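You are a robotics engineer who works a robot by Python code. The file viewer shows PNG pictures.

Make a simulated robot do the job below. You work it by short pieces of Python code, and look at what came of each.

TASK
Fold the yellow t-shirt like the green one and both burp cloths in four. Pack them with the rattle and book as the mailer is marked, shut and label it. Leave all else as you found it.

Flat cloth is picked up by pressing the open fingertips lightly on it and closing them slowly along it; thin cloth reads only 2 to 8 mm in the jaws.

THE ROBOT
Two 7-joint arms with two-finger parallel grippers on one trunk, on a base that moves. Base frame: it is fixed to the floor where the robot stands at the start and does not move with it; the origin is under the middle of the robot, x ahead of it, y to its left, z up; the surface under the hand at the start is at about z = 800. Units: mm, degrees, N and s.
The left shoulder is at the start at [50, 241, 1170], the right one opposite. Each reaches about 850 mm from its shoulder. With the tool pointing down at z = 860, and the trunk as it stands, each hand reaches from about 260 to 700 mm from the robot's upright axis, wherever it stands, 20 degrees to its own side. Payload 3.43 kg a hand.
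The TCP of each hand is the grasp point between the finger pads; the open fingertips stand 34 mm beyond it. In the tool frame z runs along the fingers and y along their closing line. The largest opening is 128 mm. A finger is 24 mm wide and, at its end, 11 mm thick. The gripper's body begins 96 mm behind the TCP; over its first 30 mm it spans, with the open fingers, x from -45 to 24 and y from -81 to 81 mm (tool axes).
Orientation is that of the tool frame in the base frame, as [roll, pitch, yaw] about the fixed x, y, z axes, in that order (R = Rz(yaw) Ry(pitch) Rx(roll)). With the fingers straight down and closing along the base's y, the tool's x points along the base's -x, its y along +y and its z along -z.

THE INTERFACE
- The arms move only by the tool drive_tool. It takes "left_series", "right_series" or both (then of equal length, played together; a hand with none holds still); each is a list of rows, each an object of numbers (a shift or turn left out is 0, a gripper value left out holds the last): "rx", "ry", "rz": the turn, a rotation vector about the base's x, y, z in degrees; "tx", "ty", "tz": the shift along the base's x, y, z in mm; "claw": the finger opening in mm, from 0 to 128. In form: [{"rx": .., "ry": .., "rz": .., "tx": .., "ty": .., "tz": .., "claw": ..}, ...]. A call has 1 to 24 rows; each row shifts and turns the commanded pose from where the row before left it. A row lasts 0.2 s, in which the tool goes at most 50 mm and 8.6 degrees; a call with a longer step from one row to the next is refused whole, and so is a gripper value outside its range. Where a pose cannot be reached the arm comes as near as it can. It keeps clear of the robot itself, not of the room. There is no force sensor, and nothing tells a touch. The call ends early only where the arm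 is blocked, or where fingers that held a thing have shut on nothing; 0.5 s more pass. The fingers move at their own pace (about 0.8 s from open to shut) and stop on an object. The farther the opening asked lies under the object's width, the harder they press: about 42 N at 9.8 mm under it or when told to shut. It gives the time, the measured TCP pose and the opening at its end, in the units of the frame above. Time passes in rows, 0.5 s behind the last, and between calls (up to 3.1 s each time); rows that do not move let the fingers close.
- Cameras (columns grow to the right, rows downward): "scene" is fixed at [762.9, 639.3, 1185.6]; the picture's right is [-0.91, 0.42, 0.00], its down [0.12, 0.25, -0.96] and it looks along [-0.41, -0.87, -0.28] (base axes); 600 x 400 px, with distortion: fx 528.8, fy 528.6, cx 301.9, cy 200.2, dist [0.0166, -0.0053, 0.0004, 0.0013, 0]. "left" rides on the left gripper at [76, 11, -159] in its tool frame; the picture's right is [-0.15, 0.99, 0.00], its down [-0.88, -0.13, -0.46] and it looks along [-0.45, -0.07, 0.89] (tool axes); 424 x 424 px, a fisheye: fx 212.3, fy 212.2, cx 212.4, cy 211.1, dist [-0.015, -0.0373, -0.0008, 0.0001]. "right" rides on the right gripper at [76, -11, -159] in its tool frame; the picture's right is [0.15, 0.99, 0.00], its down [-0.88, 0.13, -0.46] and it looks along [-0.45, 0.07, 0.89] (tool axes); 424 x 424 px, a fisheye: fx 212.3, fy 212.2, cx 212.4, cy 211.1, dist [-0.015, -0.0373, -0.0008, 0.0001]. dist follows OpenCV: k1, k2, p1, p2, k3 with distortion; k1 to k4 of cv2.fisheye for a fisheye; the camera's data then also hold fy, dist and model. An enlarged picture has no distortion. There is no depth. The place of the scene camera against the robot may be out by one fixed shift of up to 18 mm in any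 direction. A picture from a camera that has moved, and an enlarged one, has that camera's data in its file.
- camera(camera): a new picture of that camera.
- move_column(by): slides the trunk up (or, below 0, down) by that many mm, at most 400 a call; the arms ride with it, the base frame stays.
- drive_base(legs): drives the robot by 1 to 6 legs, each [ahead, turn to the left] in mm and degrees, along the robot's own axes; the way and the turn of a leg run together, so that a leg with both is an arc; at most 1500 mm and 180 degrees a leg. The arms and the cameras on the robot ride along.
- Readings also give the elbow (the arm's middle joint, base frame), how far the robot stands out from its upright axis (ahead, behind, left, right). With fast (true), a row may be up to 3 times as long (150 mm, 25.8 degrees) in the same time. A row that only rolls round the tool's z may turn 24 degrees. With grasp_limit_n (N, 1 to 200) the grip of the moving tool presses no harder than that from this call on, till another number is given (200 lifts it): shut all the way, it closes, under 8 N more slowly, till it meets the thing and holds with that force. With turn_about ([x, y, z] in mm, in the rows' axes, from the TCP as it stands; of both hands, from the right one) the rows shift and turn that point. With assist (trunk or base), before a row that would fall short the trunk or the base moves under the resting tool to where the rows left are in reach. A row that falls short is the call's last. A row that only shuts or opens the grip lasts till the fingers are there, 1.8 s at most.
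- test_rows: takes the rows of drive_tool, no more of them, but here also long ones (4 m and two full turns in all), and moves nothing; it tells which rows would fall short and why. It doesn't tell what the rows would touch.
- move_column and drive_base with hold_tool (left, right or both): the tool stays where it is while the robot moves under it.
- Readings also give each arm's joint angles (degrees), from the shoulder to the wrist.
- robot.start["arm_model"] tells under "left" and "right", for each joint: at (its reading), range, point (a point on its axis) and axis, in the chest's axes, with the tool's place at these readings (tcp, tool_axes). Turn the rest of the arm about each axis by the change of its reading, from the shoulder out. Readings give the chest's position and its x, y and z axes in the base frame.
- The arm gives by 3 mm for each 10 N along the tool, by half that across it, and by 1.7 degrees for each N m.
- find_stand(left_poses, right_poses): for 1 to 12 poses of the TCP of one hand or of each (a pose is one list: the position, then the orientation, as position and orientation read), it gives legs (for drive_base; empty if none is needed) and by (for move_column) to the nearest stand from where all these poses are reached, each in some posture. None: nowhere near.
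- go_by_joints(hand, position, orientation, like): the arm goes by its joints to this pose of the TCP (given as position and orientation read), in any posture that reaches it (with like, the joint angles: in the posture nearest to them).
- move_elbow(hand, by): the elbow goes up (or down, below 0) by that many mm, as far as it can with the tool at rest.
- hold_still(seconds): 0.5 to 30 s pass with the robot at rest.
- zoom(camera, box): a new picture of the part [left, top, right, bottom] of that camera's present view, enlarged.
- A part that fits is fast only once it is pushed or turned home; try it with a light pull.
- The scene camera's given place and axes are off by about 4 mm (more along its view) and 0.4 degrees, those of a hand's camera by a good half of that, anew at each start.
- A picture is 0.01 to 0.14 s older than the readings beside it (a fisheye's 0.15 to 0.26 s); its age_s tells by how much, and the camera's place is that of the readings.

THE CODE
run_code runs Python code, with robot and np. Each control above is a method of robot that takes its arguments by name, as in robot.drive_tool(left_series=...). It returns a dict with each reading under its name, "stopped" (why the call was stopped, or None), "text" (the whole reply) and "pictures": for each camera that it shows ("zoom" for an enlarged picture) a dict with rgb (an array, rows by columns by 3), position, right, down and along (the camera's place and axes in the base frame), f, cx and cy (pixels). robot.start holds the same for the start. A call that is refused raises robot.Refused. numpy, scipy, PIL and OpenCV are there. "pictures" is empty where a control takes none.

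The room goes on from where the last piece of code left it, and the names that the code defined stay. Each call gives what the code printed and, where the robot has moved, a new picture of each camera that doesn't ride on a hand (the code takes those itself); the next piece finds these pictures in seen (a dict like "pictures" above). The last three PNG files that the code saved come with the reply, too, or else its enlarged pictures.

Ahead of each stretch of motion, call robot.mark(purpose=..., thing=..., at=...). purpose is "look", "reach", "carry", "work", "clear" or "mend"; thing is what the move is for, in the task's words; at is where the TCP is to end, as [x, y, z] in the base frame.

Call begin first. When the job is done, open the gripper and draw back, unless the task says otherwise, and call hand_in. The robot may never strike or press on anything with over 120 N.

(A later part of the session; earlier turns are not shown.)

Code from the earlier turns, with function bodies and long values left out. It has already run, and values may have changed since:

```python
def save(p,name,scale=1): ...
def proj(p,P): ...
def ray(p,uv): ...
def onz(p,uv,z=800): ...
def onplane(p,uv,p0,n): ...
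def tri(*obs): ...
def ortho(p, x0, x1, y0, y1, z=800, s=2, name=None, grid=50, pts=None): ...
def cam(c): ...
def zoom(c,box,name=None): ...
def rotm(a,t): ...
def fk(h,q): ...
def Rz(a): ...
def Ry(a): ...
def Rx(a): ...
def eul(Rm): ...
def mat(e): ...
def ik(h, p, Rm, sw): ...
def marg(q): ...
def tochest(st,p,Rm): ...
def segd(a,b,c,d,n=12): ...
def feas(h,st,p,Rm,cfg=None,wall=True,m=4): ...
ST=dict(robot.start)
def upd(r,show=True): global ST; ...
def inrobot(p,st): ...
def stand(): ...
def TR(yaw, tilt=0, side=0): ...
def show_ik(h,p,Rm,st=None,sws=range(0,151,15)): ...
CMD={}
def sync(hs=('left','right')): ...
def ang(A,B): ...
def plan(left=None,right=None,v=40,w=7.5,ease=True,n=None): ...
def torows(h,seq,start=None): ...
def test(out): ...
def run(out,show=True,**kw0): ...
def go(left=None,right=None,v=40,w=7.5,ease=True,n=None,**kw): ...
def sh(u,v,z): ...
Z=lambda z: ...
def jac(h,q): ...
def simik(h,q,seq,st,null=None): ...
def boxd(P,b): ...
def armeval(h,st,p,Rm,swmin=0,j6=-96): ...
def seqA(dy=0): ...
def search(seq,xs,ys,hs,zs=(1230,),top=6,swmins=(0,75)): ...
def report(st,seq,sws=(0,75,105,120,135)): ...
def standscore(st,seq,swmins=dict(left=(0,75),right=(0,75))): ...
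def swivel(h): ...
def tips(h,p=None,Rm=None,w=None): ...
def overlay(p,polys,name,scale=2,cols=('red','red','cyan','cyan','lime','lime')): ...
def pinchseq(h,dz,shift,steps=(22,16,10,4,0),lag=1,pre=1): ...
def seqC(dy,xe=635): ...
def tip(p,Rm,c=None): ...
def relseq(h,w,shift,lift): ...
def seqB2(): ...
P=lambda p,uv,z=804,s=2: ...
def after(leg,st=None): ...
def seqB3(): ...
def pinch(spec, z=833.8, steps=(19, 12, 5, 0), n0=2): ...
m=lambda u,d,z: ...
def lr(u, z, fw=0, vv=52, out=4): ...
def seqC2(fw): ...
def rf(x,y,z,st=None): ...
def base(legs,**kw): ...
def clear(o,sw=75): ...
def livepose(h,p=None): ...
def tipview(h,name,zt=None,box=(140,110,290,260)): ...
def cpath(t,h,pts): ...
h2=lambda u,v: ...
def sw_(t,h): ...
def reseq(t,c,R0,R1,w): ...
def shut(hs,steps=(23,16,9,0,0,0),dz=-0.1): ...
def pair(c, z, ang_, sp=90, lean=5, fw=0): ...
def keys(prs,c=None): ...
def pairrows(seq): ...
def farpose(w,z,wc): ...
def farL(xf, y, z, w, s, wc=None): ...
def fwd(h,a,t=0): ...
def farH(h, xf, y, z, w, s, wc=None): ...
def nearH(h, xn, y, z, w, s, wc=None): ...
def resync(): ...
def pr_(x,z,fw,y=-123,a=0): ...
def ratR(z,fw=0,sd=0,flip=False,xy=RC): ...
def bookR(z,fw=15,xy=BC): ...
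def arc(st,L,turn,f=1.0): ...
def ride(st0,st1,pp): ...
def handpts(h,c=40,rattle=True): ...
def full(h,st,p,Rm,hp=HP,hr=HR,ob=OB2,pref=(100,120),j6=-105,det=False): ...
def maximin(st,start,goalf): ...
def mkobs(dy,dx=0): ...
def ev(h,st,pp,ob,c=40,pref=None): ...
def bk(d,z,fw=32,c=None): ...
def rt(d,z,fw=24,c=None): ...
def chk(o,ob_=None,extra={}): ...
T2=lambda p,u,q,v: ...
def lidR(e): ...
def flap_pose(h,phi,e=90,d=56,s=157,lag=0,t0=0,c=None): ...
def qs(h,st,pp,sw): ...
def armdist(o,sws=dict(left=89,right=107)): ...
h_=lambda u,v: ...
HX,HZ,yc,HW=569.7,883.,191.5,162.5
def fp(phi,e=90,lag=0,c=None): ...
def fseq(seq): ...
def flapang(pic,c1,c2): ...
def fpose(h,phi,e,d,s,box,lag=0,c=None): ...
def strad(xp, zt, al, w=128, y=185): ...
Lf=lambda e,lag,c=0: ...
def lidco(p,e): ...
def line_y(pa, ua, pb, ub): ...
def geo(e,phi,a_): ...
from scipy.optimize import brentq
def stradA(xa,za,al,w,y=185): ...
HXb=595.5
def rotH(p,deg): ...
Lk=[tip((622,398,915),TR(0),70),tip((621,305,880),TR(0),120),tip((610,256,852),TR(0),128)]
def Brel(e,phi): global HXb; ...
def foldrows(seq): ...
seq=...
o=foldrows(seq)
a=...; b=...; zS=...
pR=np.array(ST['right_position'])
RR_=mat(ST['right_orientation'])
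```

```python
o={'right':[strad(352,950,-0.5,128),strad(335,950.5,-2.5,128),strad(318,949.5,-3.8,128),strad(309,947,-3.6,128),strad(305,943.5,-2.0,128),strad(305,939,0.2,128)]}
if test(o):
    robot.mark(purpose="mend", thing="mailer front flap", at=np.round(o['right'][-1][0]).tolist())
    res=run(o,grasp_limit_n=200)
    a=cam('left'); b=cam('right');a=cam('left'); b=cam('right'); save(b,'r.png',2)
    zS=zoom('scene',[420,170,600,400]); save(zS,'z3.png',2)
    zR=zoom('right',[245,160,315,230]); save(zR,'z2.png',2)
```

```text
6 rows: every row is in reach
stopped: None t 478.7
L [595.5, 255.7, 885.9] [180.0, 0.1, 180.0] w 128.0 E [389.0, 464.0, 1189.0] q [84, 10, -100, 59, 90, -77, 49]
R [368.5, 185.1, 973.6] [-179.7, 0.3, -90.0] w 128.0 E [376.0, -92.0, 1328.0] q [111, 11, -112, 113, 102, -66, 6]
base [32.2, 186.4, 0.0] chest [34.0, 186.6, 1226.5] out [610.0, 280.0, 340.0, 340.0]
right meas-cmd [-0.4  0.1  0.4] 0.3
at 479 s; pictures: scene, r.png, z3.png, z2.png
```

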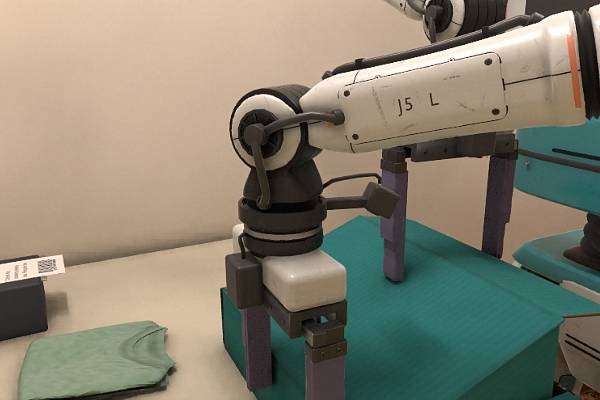

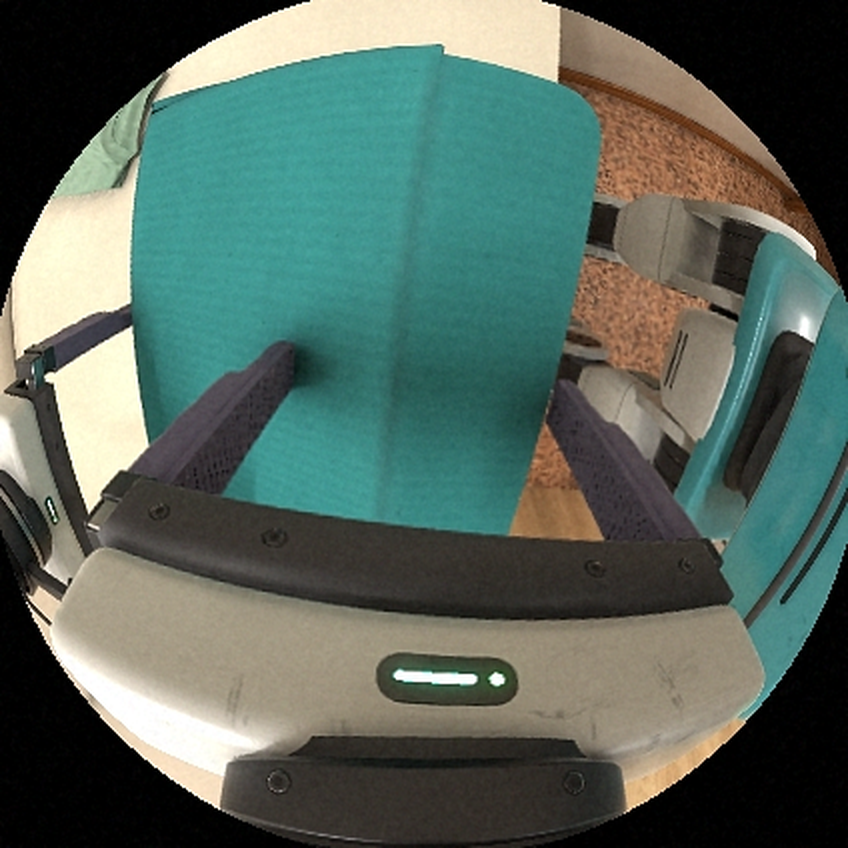

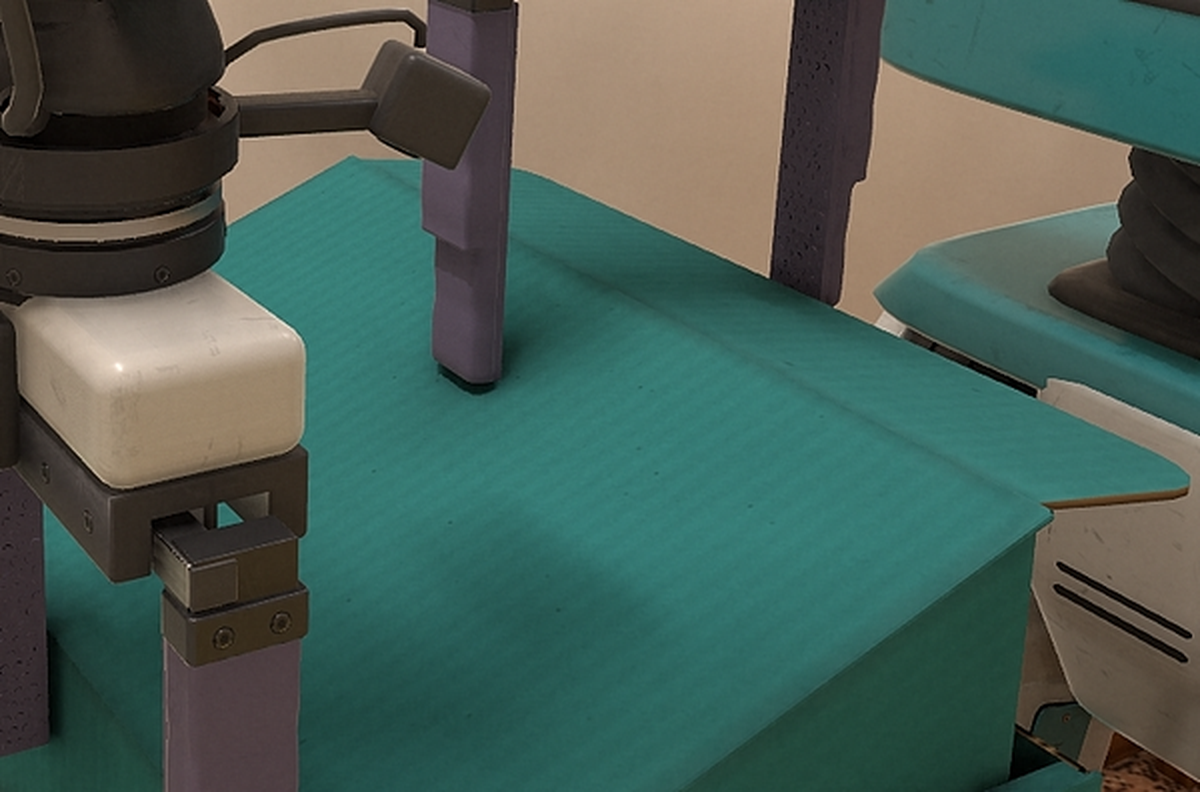

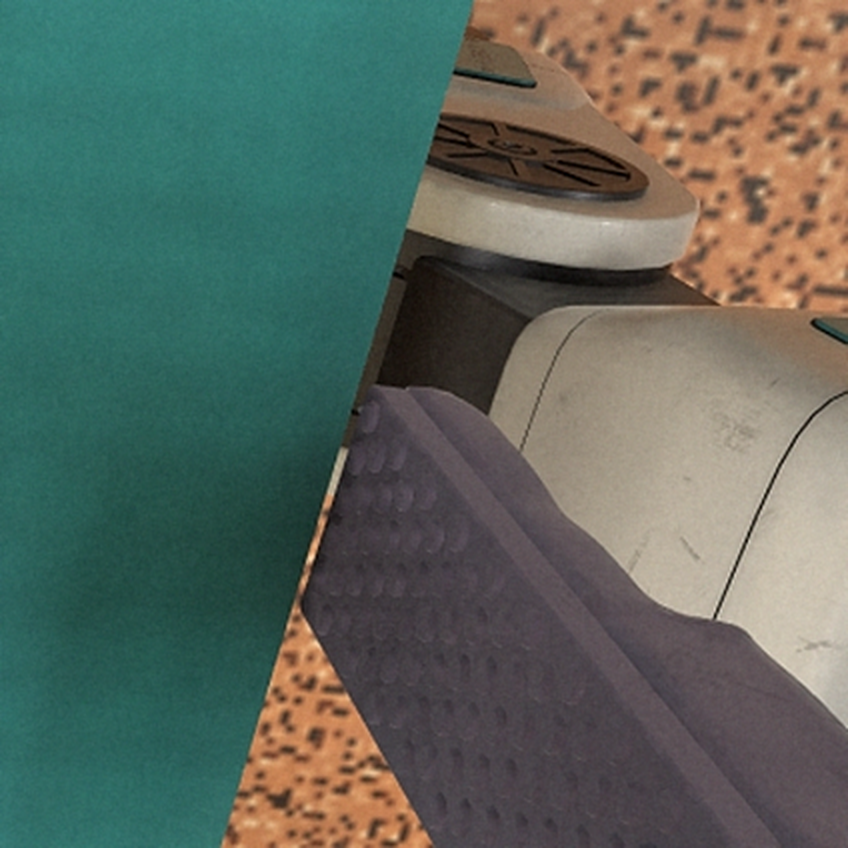

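```python
pR=np.array(ST['right_position']);RR_=mat(ST['right_orientation'])
print('B,A inner tip',(pR+34*RR_[:,2]+64*RR_[:,1]).round(1),(pR+34*RR_[:,2]-64*RR_[:,1]).round(1))
print('A tip by scene',onplane(zS,h_(501,378),[0,197,0],[0,1,0]).round(1))
print('edge at B by scene for x=',[onplane(zS,h_(812,296),[x,0,0],[1,0,0]).round(1) for x in (308,311,314)])
print('edge by hand cam',[onz(zR,h_(341,450),z).round(1) for z in (944,948,952)],'B corner',onz(zR,h_(372,386),939.5).round(1),onz(zR,h_(302,607),939.5).round(1))
print('left flap edge',onplane(zS,h_(1185,488),[0,351,0],[0,1,0]).round(1),onplane(zS,h_(1043,504),[0,351,0],[0,1,0]).round(1),'lid top L',onplane(zS,h_(1052,512),[0,354,0],[0,1,0]).round(1))
print('crease by hand cam',P(b,(394,380),957),'hinge',P(b,(151,105),884),P(b,(133,300),884))
```

```text
B,A inner tip [304.7 185.3 939.3] [432.7 185.3 939.9]
A tip by scene [433.4 197.  937.9]
edge at B by scene for x= [array([308. , 202.3, 946.7]), array([311. , 205.1, 948.3]), array([314. , 208. , 949.8])]
edge by hand cam [array([305.2, 178.2, 944. ]), array([306.7, 176.7, 948. ]), array([308.3, 175.2, 952. ])] B corner [302.4 173.1 939.5] [302.4 196.7 939.5]
left flap edge [318.4 351.  947.1] [374.5 351.  955.1] lid top L [374.7 354.  954.3]
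crease by hand cam [383.2 178.8 957. ] hinge [588.4  15.5 884. ] [581.9 168.8 884. ]
at 479 s; pictures: none, as the robot has not moved
```

```python
HXb,LL,LT=584.5,210.,79.
def edgepose(e,phi,itf=3,dl=7.5,press=0.7,w=128):
    e_,p_=np.radians(e),np.radians(phi-e)
    C=np.array([HXb-LL*np.cos(e_),HZ+LL*np.sin(e_)]);E=C+LT*np.array([-np.cos(p_),-np.sin(p_)])
    def f(al):
        a_=np.radians(al);x=E+1.5*np.array([-np.sin(p_),np.cos(p_)])
        B=x+dl*np.array([np.sin(a_),-np.cos(a_)])+[itf,0];A=B+w*np.array([np.cos(a_),np.sin(a_)])
        return B,A,A[1]-(HZ+(HXb-A[0]+itf*0.5)*np.tan(e_)+1.5/np.cos(e_)-press)
    al=brentq(lambda a_:f(a_)[2],-20,40);B,A,_=f(al)
    return B,al,E,A
seq=[(20.3,27,1.0),(20.4,32,2.8),(20.7,39,3),(21.2,47,3),(22,56,3)]
rows=[]
for e,phi,itf in seq:
    B,al,E,A=edgepose(e,phi,itf,9); print(e,phi,B.round(1),round(al,1),E.round(1),A.round(1)); rows.append(strad(B[0],B[1],al,128))
o={'right':rows}
if test(o):
    robot.mark(purpose="work", thing="mailer front flap", at=np.round(o['right'][-1][0]).tolist())
    res=run(o)
    a=cam('left'); b=cam('right');a=cam('left'); b=cam('right'); save(b,'r.png',2)
    zS=zoom('scene',[420,170,600,400]); save(zS,'z3.png',2)
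    zR=zoom('right',[245,160,315,230]); save(zR,'z2.png',2)
```

```text
20.3 27 [309.9 939.1] -0.4 [309.1 946.6] [437.8 938.3]
20.4 32 [313.1 932.8] 2.2 [310.3 940.3] [441.  937.8]
20.7 39 [316.5 924.9] 5.7 [313.1 932.4] [443.8 937.6]
21.2 47 [321.4 917. ] 9.2 [317.6 924.6] [447.7 937.5]
22 56 [328.4 909.9] 12.4 [324.3 917.5] [453.4 937.5]
5 rows: every row is in reach
stopped: None t 480.1
L [597.1, 256.3, 886.7] [180.0, 0.4, -179.5] w 128.0 E [389.0, 465.0, 1190.0] q [84, 10, -100, 59, 90, -77, 50]
R [380.1, 185.1, 956.5] [-168.1, -0.1, -89.7] w 128.0 E [373.0, -69.0, 1343.0] q [114, 6, -118, 119, 88, -62, 20]
base [32.2, 186.4, 0.0] chest [33.9, 186.7, 1226.3] out [610.0, 280.0, 340.0, 330.0]
right meas-cmd [-3.5  0.1 -0.4] 0.6
at 480 s; pictures: scene, r.png, z3.png, z2.png
```

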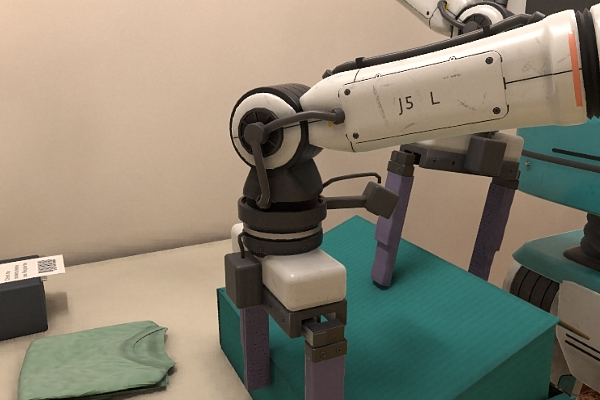

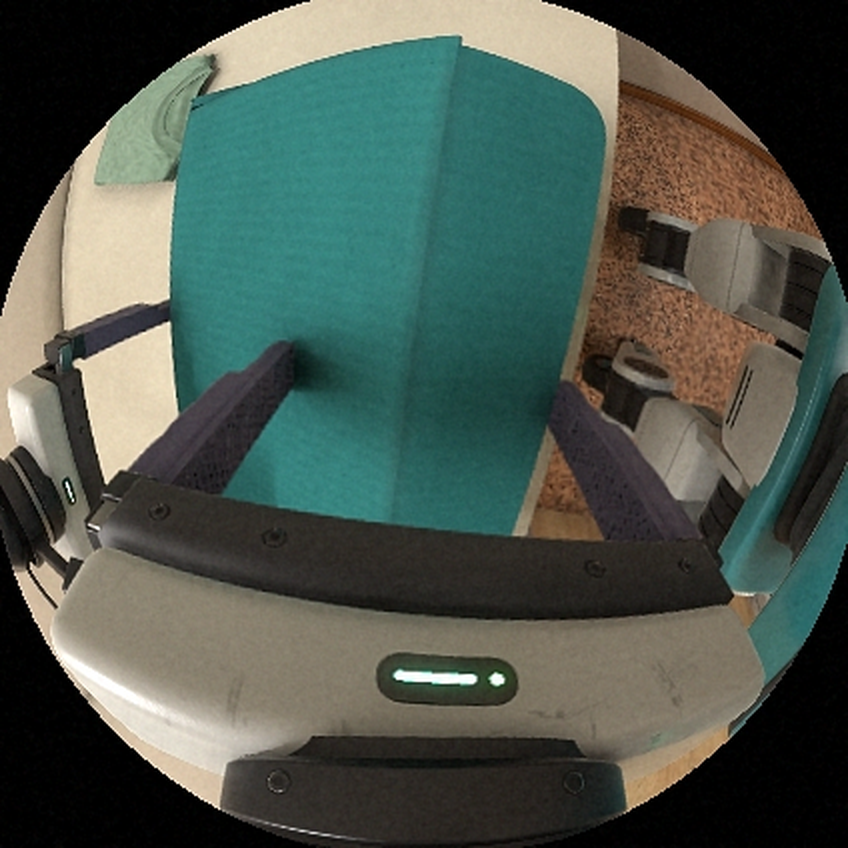

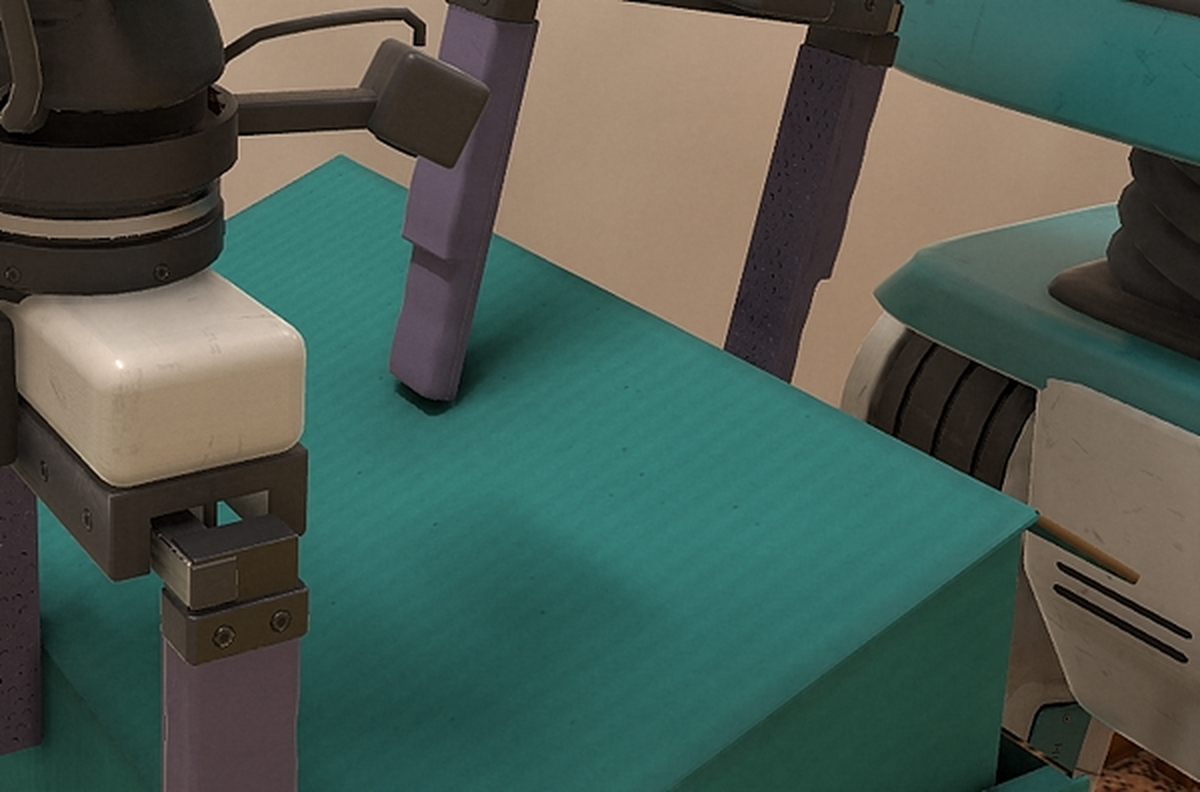

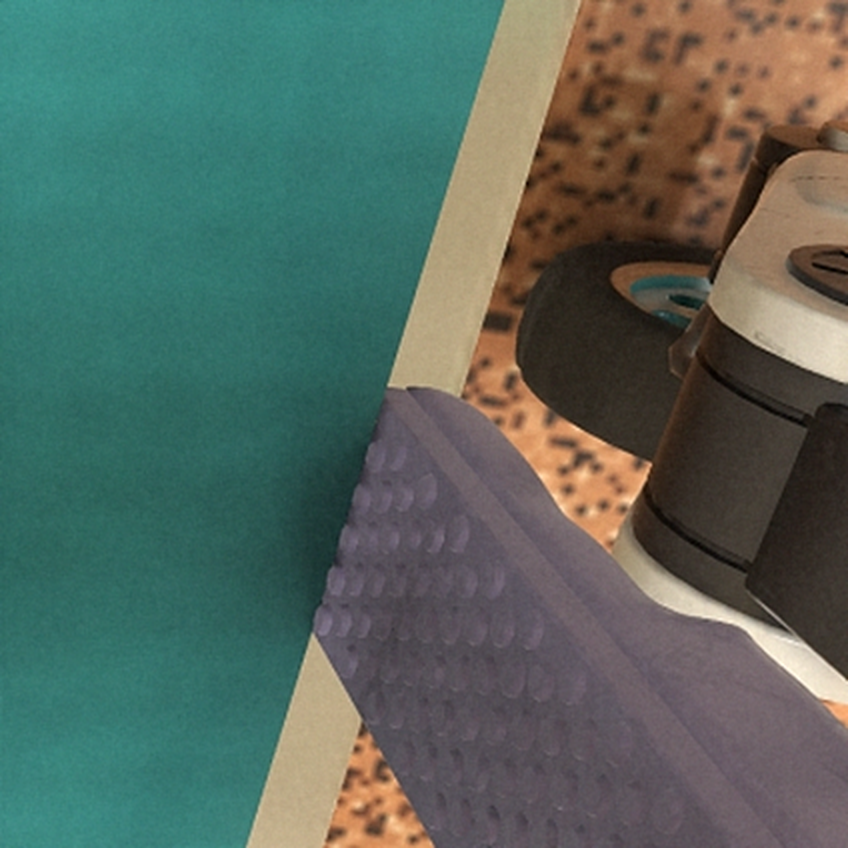

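```python
p1=onplane(zS,h_(1040,517),[0,353,0],[0,1,0]);p2=onplane(zS,h_(1138,578),[0,353,0],[0,1,0]);print(p1.round(1),p2.round(1),np.degrees(np.arctan2(p1[2]-p2[2],p1[0]-p2[0])))
seq=[(23.2,65),(24.6,74),(25.8,83),(26.6,91)]
rows=[]
for e,phi in seq:
    B,al,E,A=edgepose(e,phi,3.5,8,0.0); print(e,phi,B.round(1),round(al,1),E.round(1),A.round(1)); rows.append(strad(B[0],B[1],al,128))
o={'right':rows}; o['left']=[tuple(CMD['left'])]*len(rows); armdist(o); o.pop('left')
if test(o):
    res=run(o)
    a=cam('left'); b=cam('right');a=cam('left'); b=cam('right'); save(b,'r.png',2)
    zS=zoom('scene',[420,170,600,400]); save(zS,'z3.png',2)
    zR=zoom('right',[245,160,315,230]); save(zR,'z2.png',2)
```

```text
[377.6 353.  953. ] [334.7 353.  924.6] 33.52122063500782
23.2 65 [337.1 906.4] 14.4 [332.6 913.1] [461.1 938.3]
24.6 74 [346.6 903.7] 15.5 [342.1 910.4] [470.  937.9]
25.8 83 [357.1 901.1] 15.8 [352.6 908. ] [480.2 935.9]
26.6 91 [366.9 898.7] 15.4 [362.6 905.8] [490.3 932.7]
between arms [63, 58, 53, 48]
4 rows: every row is in reach
stopped: None t 481.2
L [598.4, 257.2, 887.1] [179.9, 0.5, -179.1] w 128.0 E [389.0, 464.0, 1190.0] q [84, 10, -100, 59, 90, -77, 50]
R [415.8, 185.5, 949.0] [-164.5, -0.1, -89.7] w 128.0 E [375.0, -68.0, 1336.0] q [112, 6, -120, 115, 84, -61, 18]
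base [32.2, 186.4, 0.0] chest [33.9, 186.6, 1226.4] out [610.0, 280.0, 340.0, 320.0]
right meas-cmd [-3.7  0.5  0.5] 0.3
at 481 s; pictures: scene, r.png, z3.png, z2.png
```

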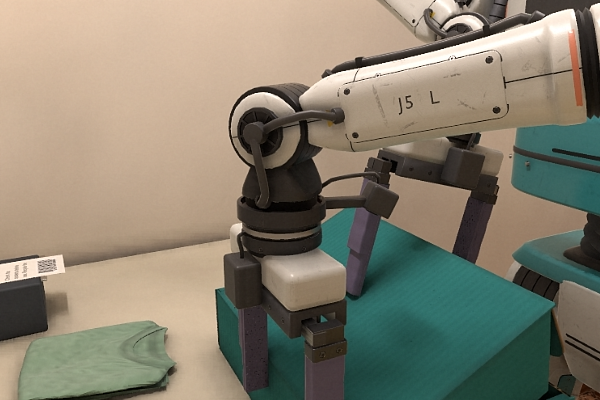

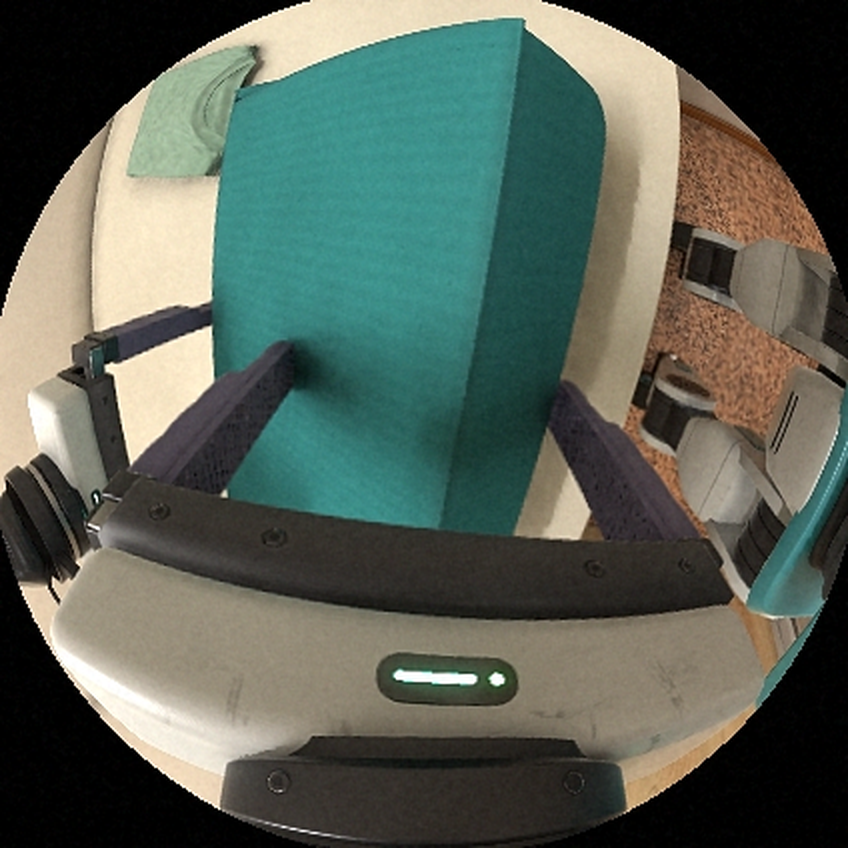

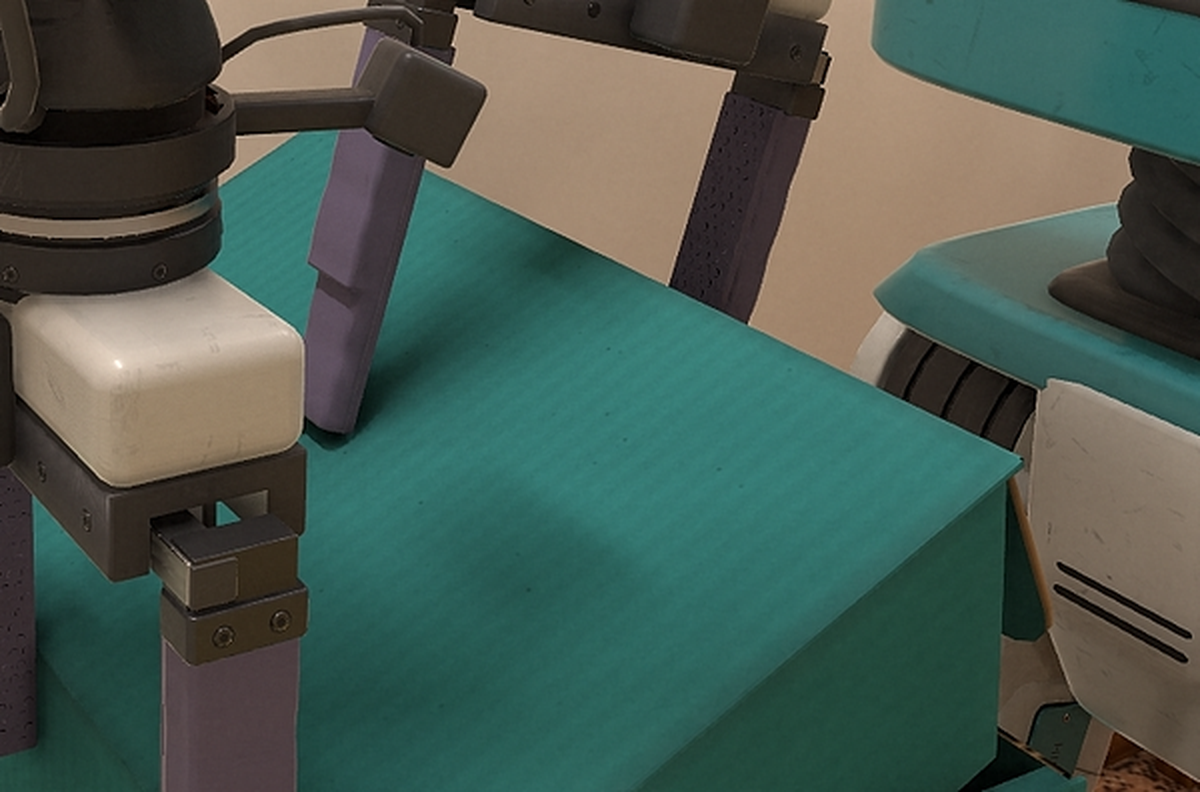

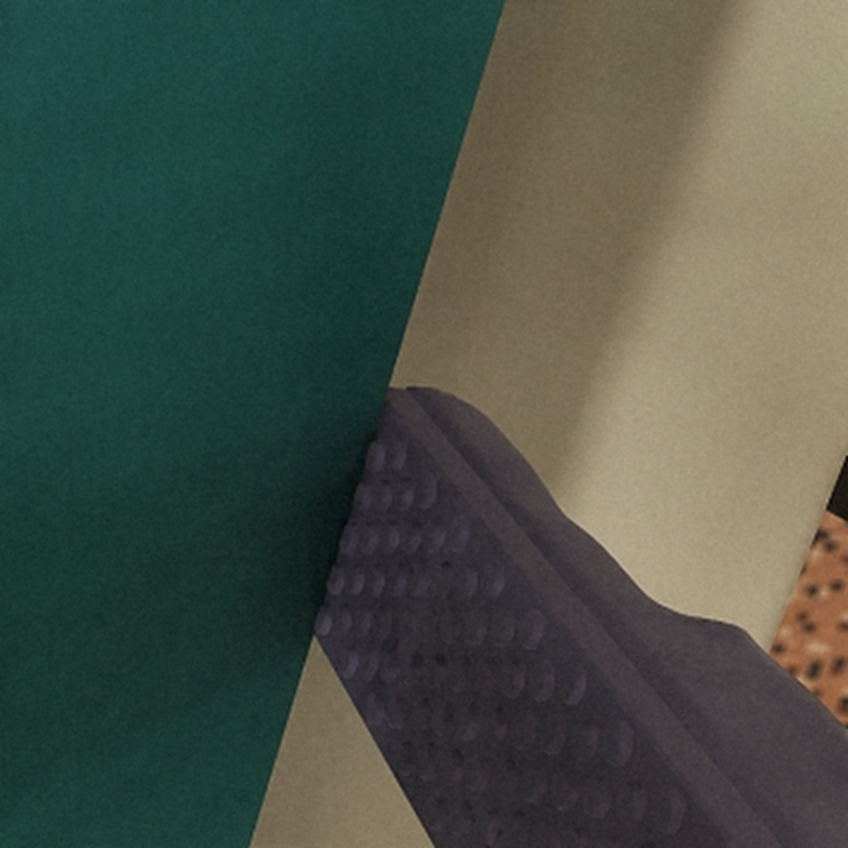

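```python
HXb=587.
def bpose(bx,bz,e,w,press=0.3):
    e_=np.radians(e)
    f=lambda al:(bz+w*np.sin(np.radians(al)))-(HZ+(HXb-bx-w*np.cos(np.radians(al)))*np.tan(e_)+1.5/np.cos(e_)-press)
    return brentq(f,-20,45)
rows=[]
for bx,bz,e,w in [(371,897.5,26.7,124),(379,895.5,26.4,118),(386.5,893,25.9,112)]:
    al=bpose(bx,bz,e,w); print(bx,bz,round(al,1)); rows.append(strad(bx+4,bz-0.5,al,w))
o={'right':rows}
if test(o):
    res=run(o)
    a=cam('left'); b=cam('right');a=cam('left'); b=cam('right'); save(b,'r.png',2)
    zS=zoom('scene',[480,280,600,400]); save(zS,'z3.png',2)
    zR=zoom('right',[245,160,315,230]); save(zR,'z2.png',2)
    pR=np.array(ST['right_position']);RR_=mat(ST['right_orientation']);w_=ST['right_width']/2
    print('B,A inner tip',(pR+34*RR_[:,2]+w_*RR_[:,1]).round(1),(pR+34*RR_[:,2]-w_*RR_[:,1]).round(1))
```

```text
371 897.5 16.8
379 895.5 18.0
386.5 893 19.5
3 rows: every row is in reach
stopped: None t 482.3
L [597.4, 256.8, 887.1] [180.0, 0.5, -179.4] w 128.0 E [389.0, 465.0, 1190.0] q [84, 10, -100, 59, 90, -77, 50]
R [429.1, 185.7, 944.5] [-160.8, 0.0, -89.8] w 112.6 E [376.0, -63.0, 1334.0] q [112, 5, -121, 114, 79, -61, 22]
base [32.2, 186.4, 0.0] chest [33.7, 186.6, 1226.4] out [610.0, 280.0, 350.0, 320.0]
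right meas-cmd [-2.8  0.7  1.2] 0.4
B,A inner tip [387.1 185.6 893.9] [493.4 185.9 930.9]
at 482 s; pictures: scene, r.png, z3.png, z2.png
```

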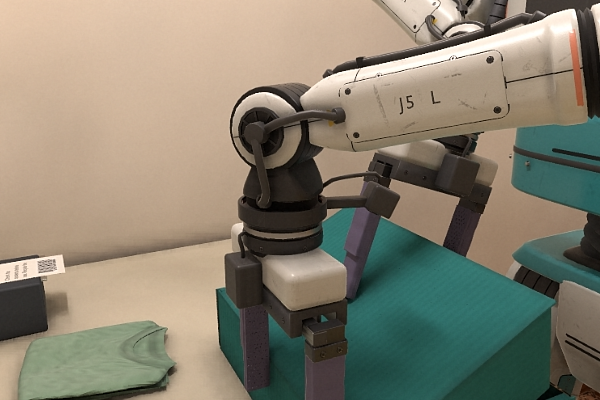

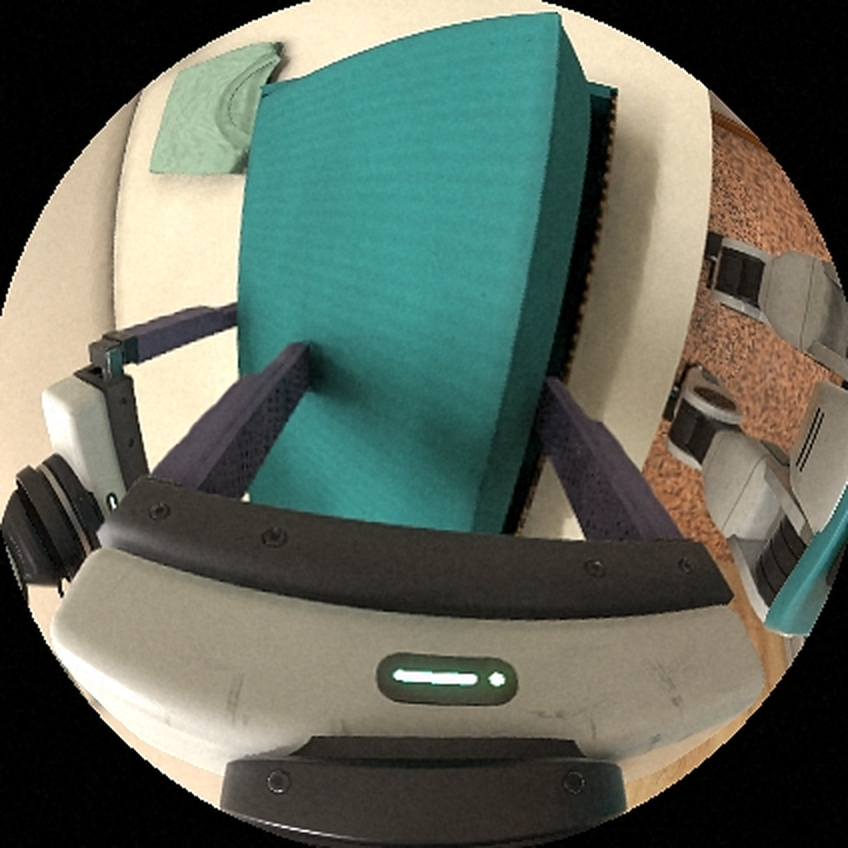

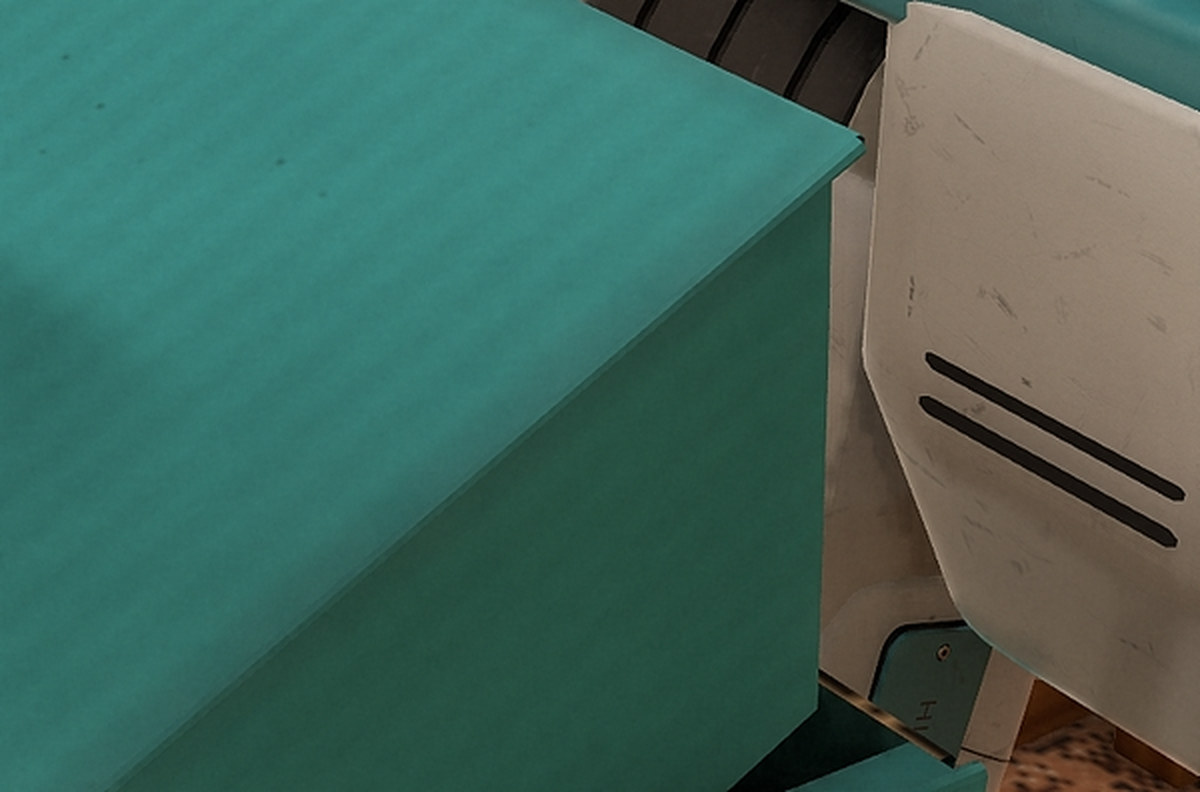

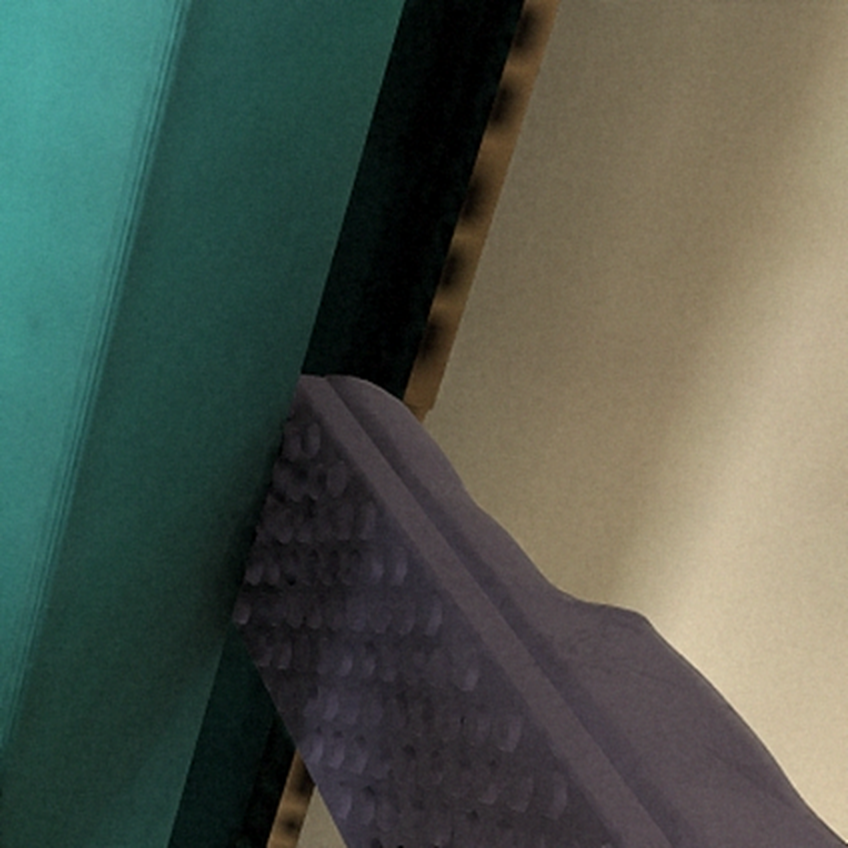

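```python
rows=[]
for bx,bz,e,w,cz in [(387,890,24.5,112,1.5),(387,888.5,22.3,112,3.5),(387,888,20.3,112,5),(387,888,18.5,112,6)]:
    al=bpose(bx,bz,e,w); print(bx,bz,round(al,1)); rows.append(strad(bx+2.5,bz-cz,al-cz*0.15,w))
o={'right':rows}
if test(o):
    robot.mark(purpose="work", thing="mailer lid", at=np.round(o['right'][-1][0]).tolist())
    res=run(o)
    a=cam('left'); b=cam('right');a=cam('left'); b=cam('right'); save(b,'r.png',2)
    zS=zoom('scene',[480,280,600,400]); save(zS,'z3.png',2)
    zR=zoom('right',[245,160,315,230]); save(zR,'z2.png',2)
    pR=np.array(ST['right_position']);RR_=mat(ST['right_orientation']);w_=ST['right_width']/2
    print('B,A inner tip',(pR+34*RR_[:,2]+w_*RR_[:,1]).round(1),(pR+34*RR_[:,2]-w_*RR_[:,1]).round(1))
```

```text
387 890 19.5
387 888.5 17.7
387 888 15.8
387 888 13.9
4 rows: every row is in reach
stopped: None t 483.4
L [597.1, 256.7, 887.2] [180.0, 0.6, -179.4] w 128.0 E [389.0, 465.0, 1190.0] q [84, 10, -100, 59, 90, -77, 50]
R [433.5, 185.8, 931.3] [-166.3, -0.1, -89.8] w 112.6 E [381.0, -68.0, 1322.0] q [110, 6, -122, 110, 85, -59, 13]
base [32.2, 186.4, 0.0] chest [33.2, 186.6, 1227.1] out [610.0, 280.0, 340.0, 320.0]
right meas-cmd [-3.   0.8  3.6] 0.8
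B,A inner tip [386.9 185.6 884.9] [496.3 186.  911.6]
at 483 s; pictures: scene, r.png, z3.png, z2.png
```

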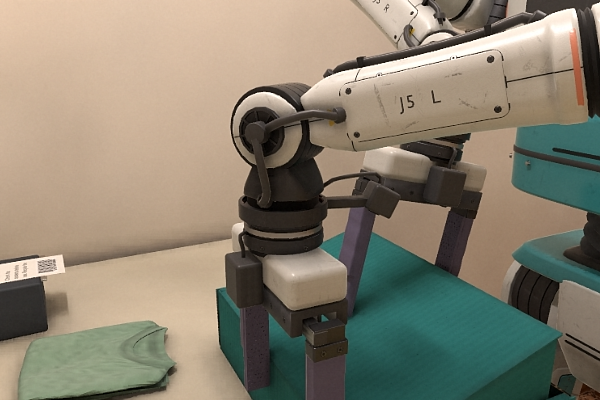

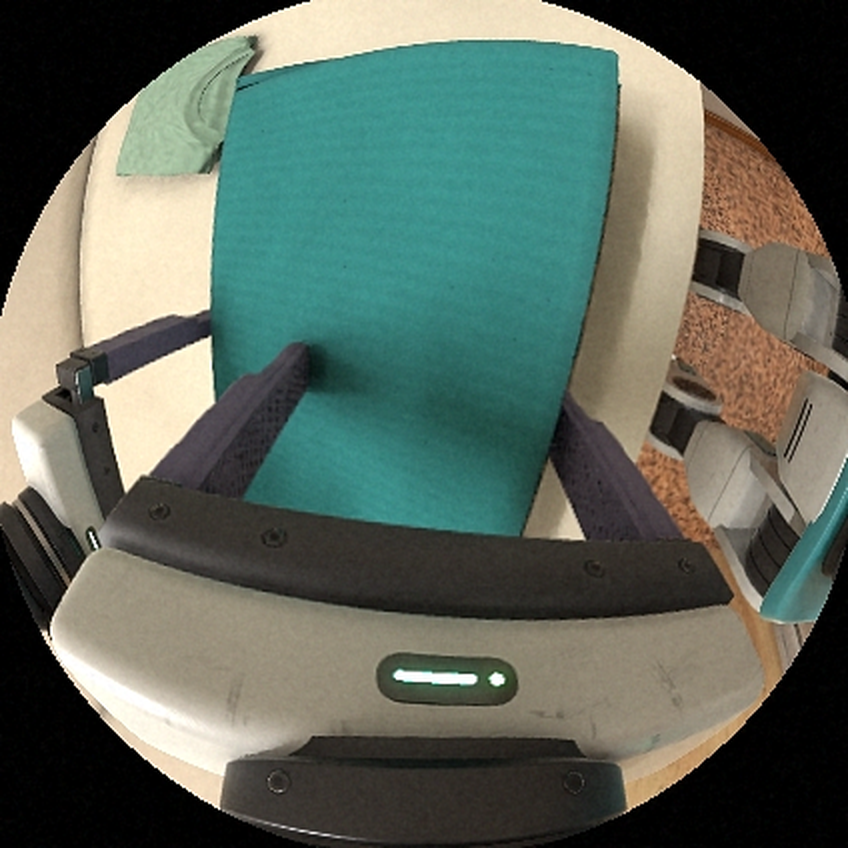

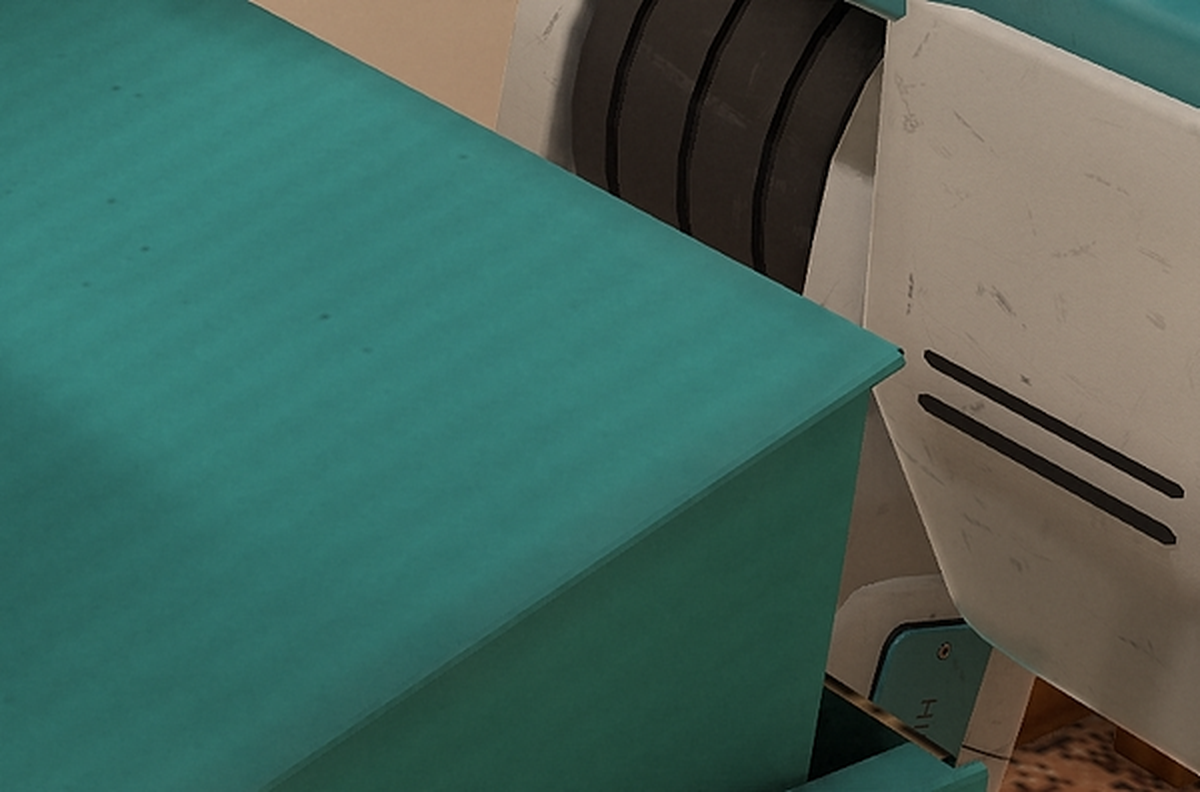

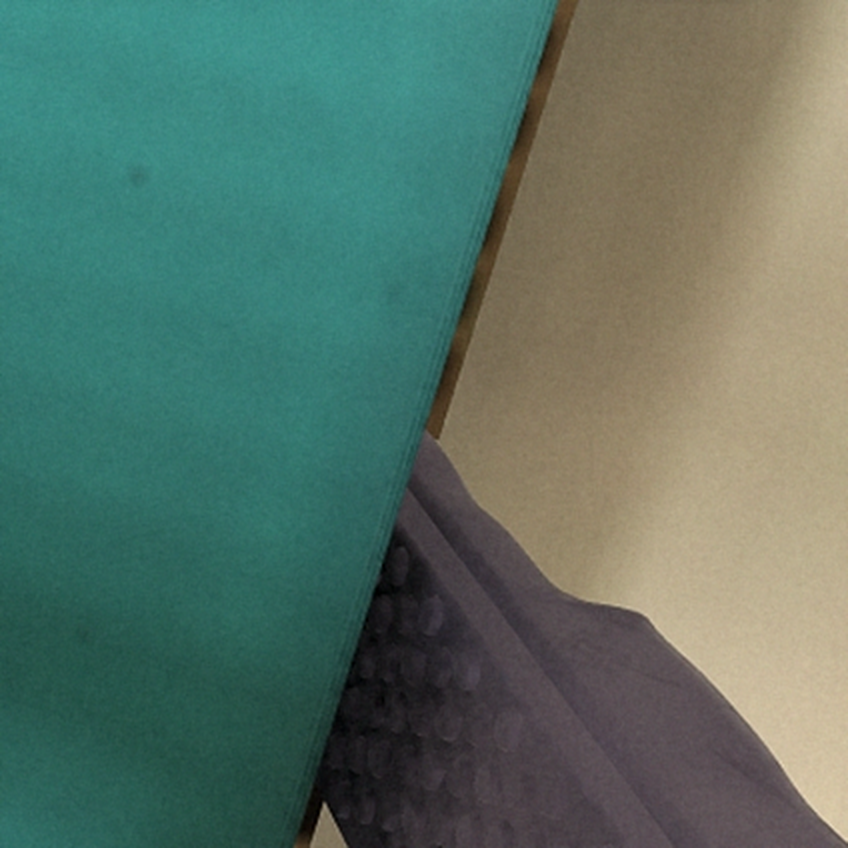

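```python
o={'right':[stradA(497.5,909,10.3,122),stradA(496.5,907,8.3,128)]}
res=run(o)
if not res['stopped']:
    b=cam('right');b=cam('right'); save(b,'r0.png',2)
    print(ST['right_width'])
    o={'right':[stradA(495,900,7.5,128),stradA(493.7,892,6.5,128),stradA(493,885,5.5,128),stradA(492.8,879.5,5,128)]}
    if ST['right_width']>126: res=run(o)
    a=cam('left'); b=cam('right');a=cam('left'); b=cam('right'); save(b,'r.png',2)
    zS=zoom('scene',[420,280,600,400]); save(zS,'z3.png',2)
    pR=np.array(ST['right_position']);RR_=mat(ST['right_orientation']);w_=ST['right_width']/2
    print('B,A inner tip',(pR+34*RR_[:,2]+w_*RR_[:,1]).round(1),(pR+34*RR_[:,2]-w_*RR_[:,1]).round(1))
```

```text
stopped: None t 484.4
L [596.1, 256.3, 886.7] [180.0, 0.2, -179.8] w 128.0 E [389.0, 465.0, 1190.0] q [84, 10, -100, 59, 90, -77, 50]
R [428.0, 185.2, 933.4] [-171.2, -0.2, -90.0] w 127.7 E [382.0, -75.0, 1316.0] q [109, 7, -120, 107, 92, -60, 7]
base [32.2, 186.4, 0.0] chest [33.8, 186.5, 1227.0] out [610.0, 280.0, 340.0, 330.0]
right meas-cmd [-0.3  0.2  2. ] 0.5
127.7
stopped: None t 485.5
L [595.9, 256.2, 886.8] [180.0, 0.3, -179.7] w 128.0 E [389.0, 465.0, 1190.0] q [84, 10, -100, 59, 90, -77, 50]
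R [425.9, 185.3, 911.7] [-174.1, -0.1, -90.1] w 127.4 E [387.0, -74.0, 1297.0] q [105, 7, -120, 104, 92, -60, 4]
base [32.2, 186.4, 0.0] chest [33.4, 186.3, 1227.1] out [610.0, 280.0, 340.0, 320.0]
right meas-cmd [-0.2  0.3  3.9] 0.9
B,A inner tip [366.  185.3 871.3] [492.8 185.1 884.4]
at 486 s; pictures: scene, r0.png, r.png, z3.png
```

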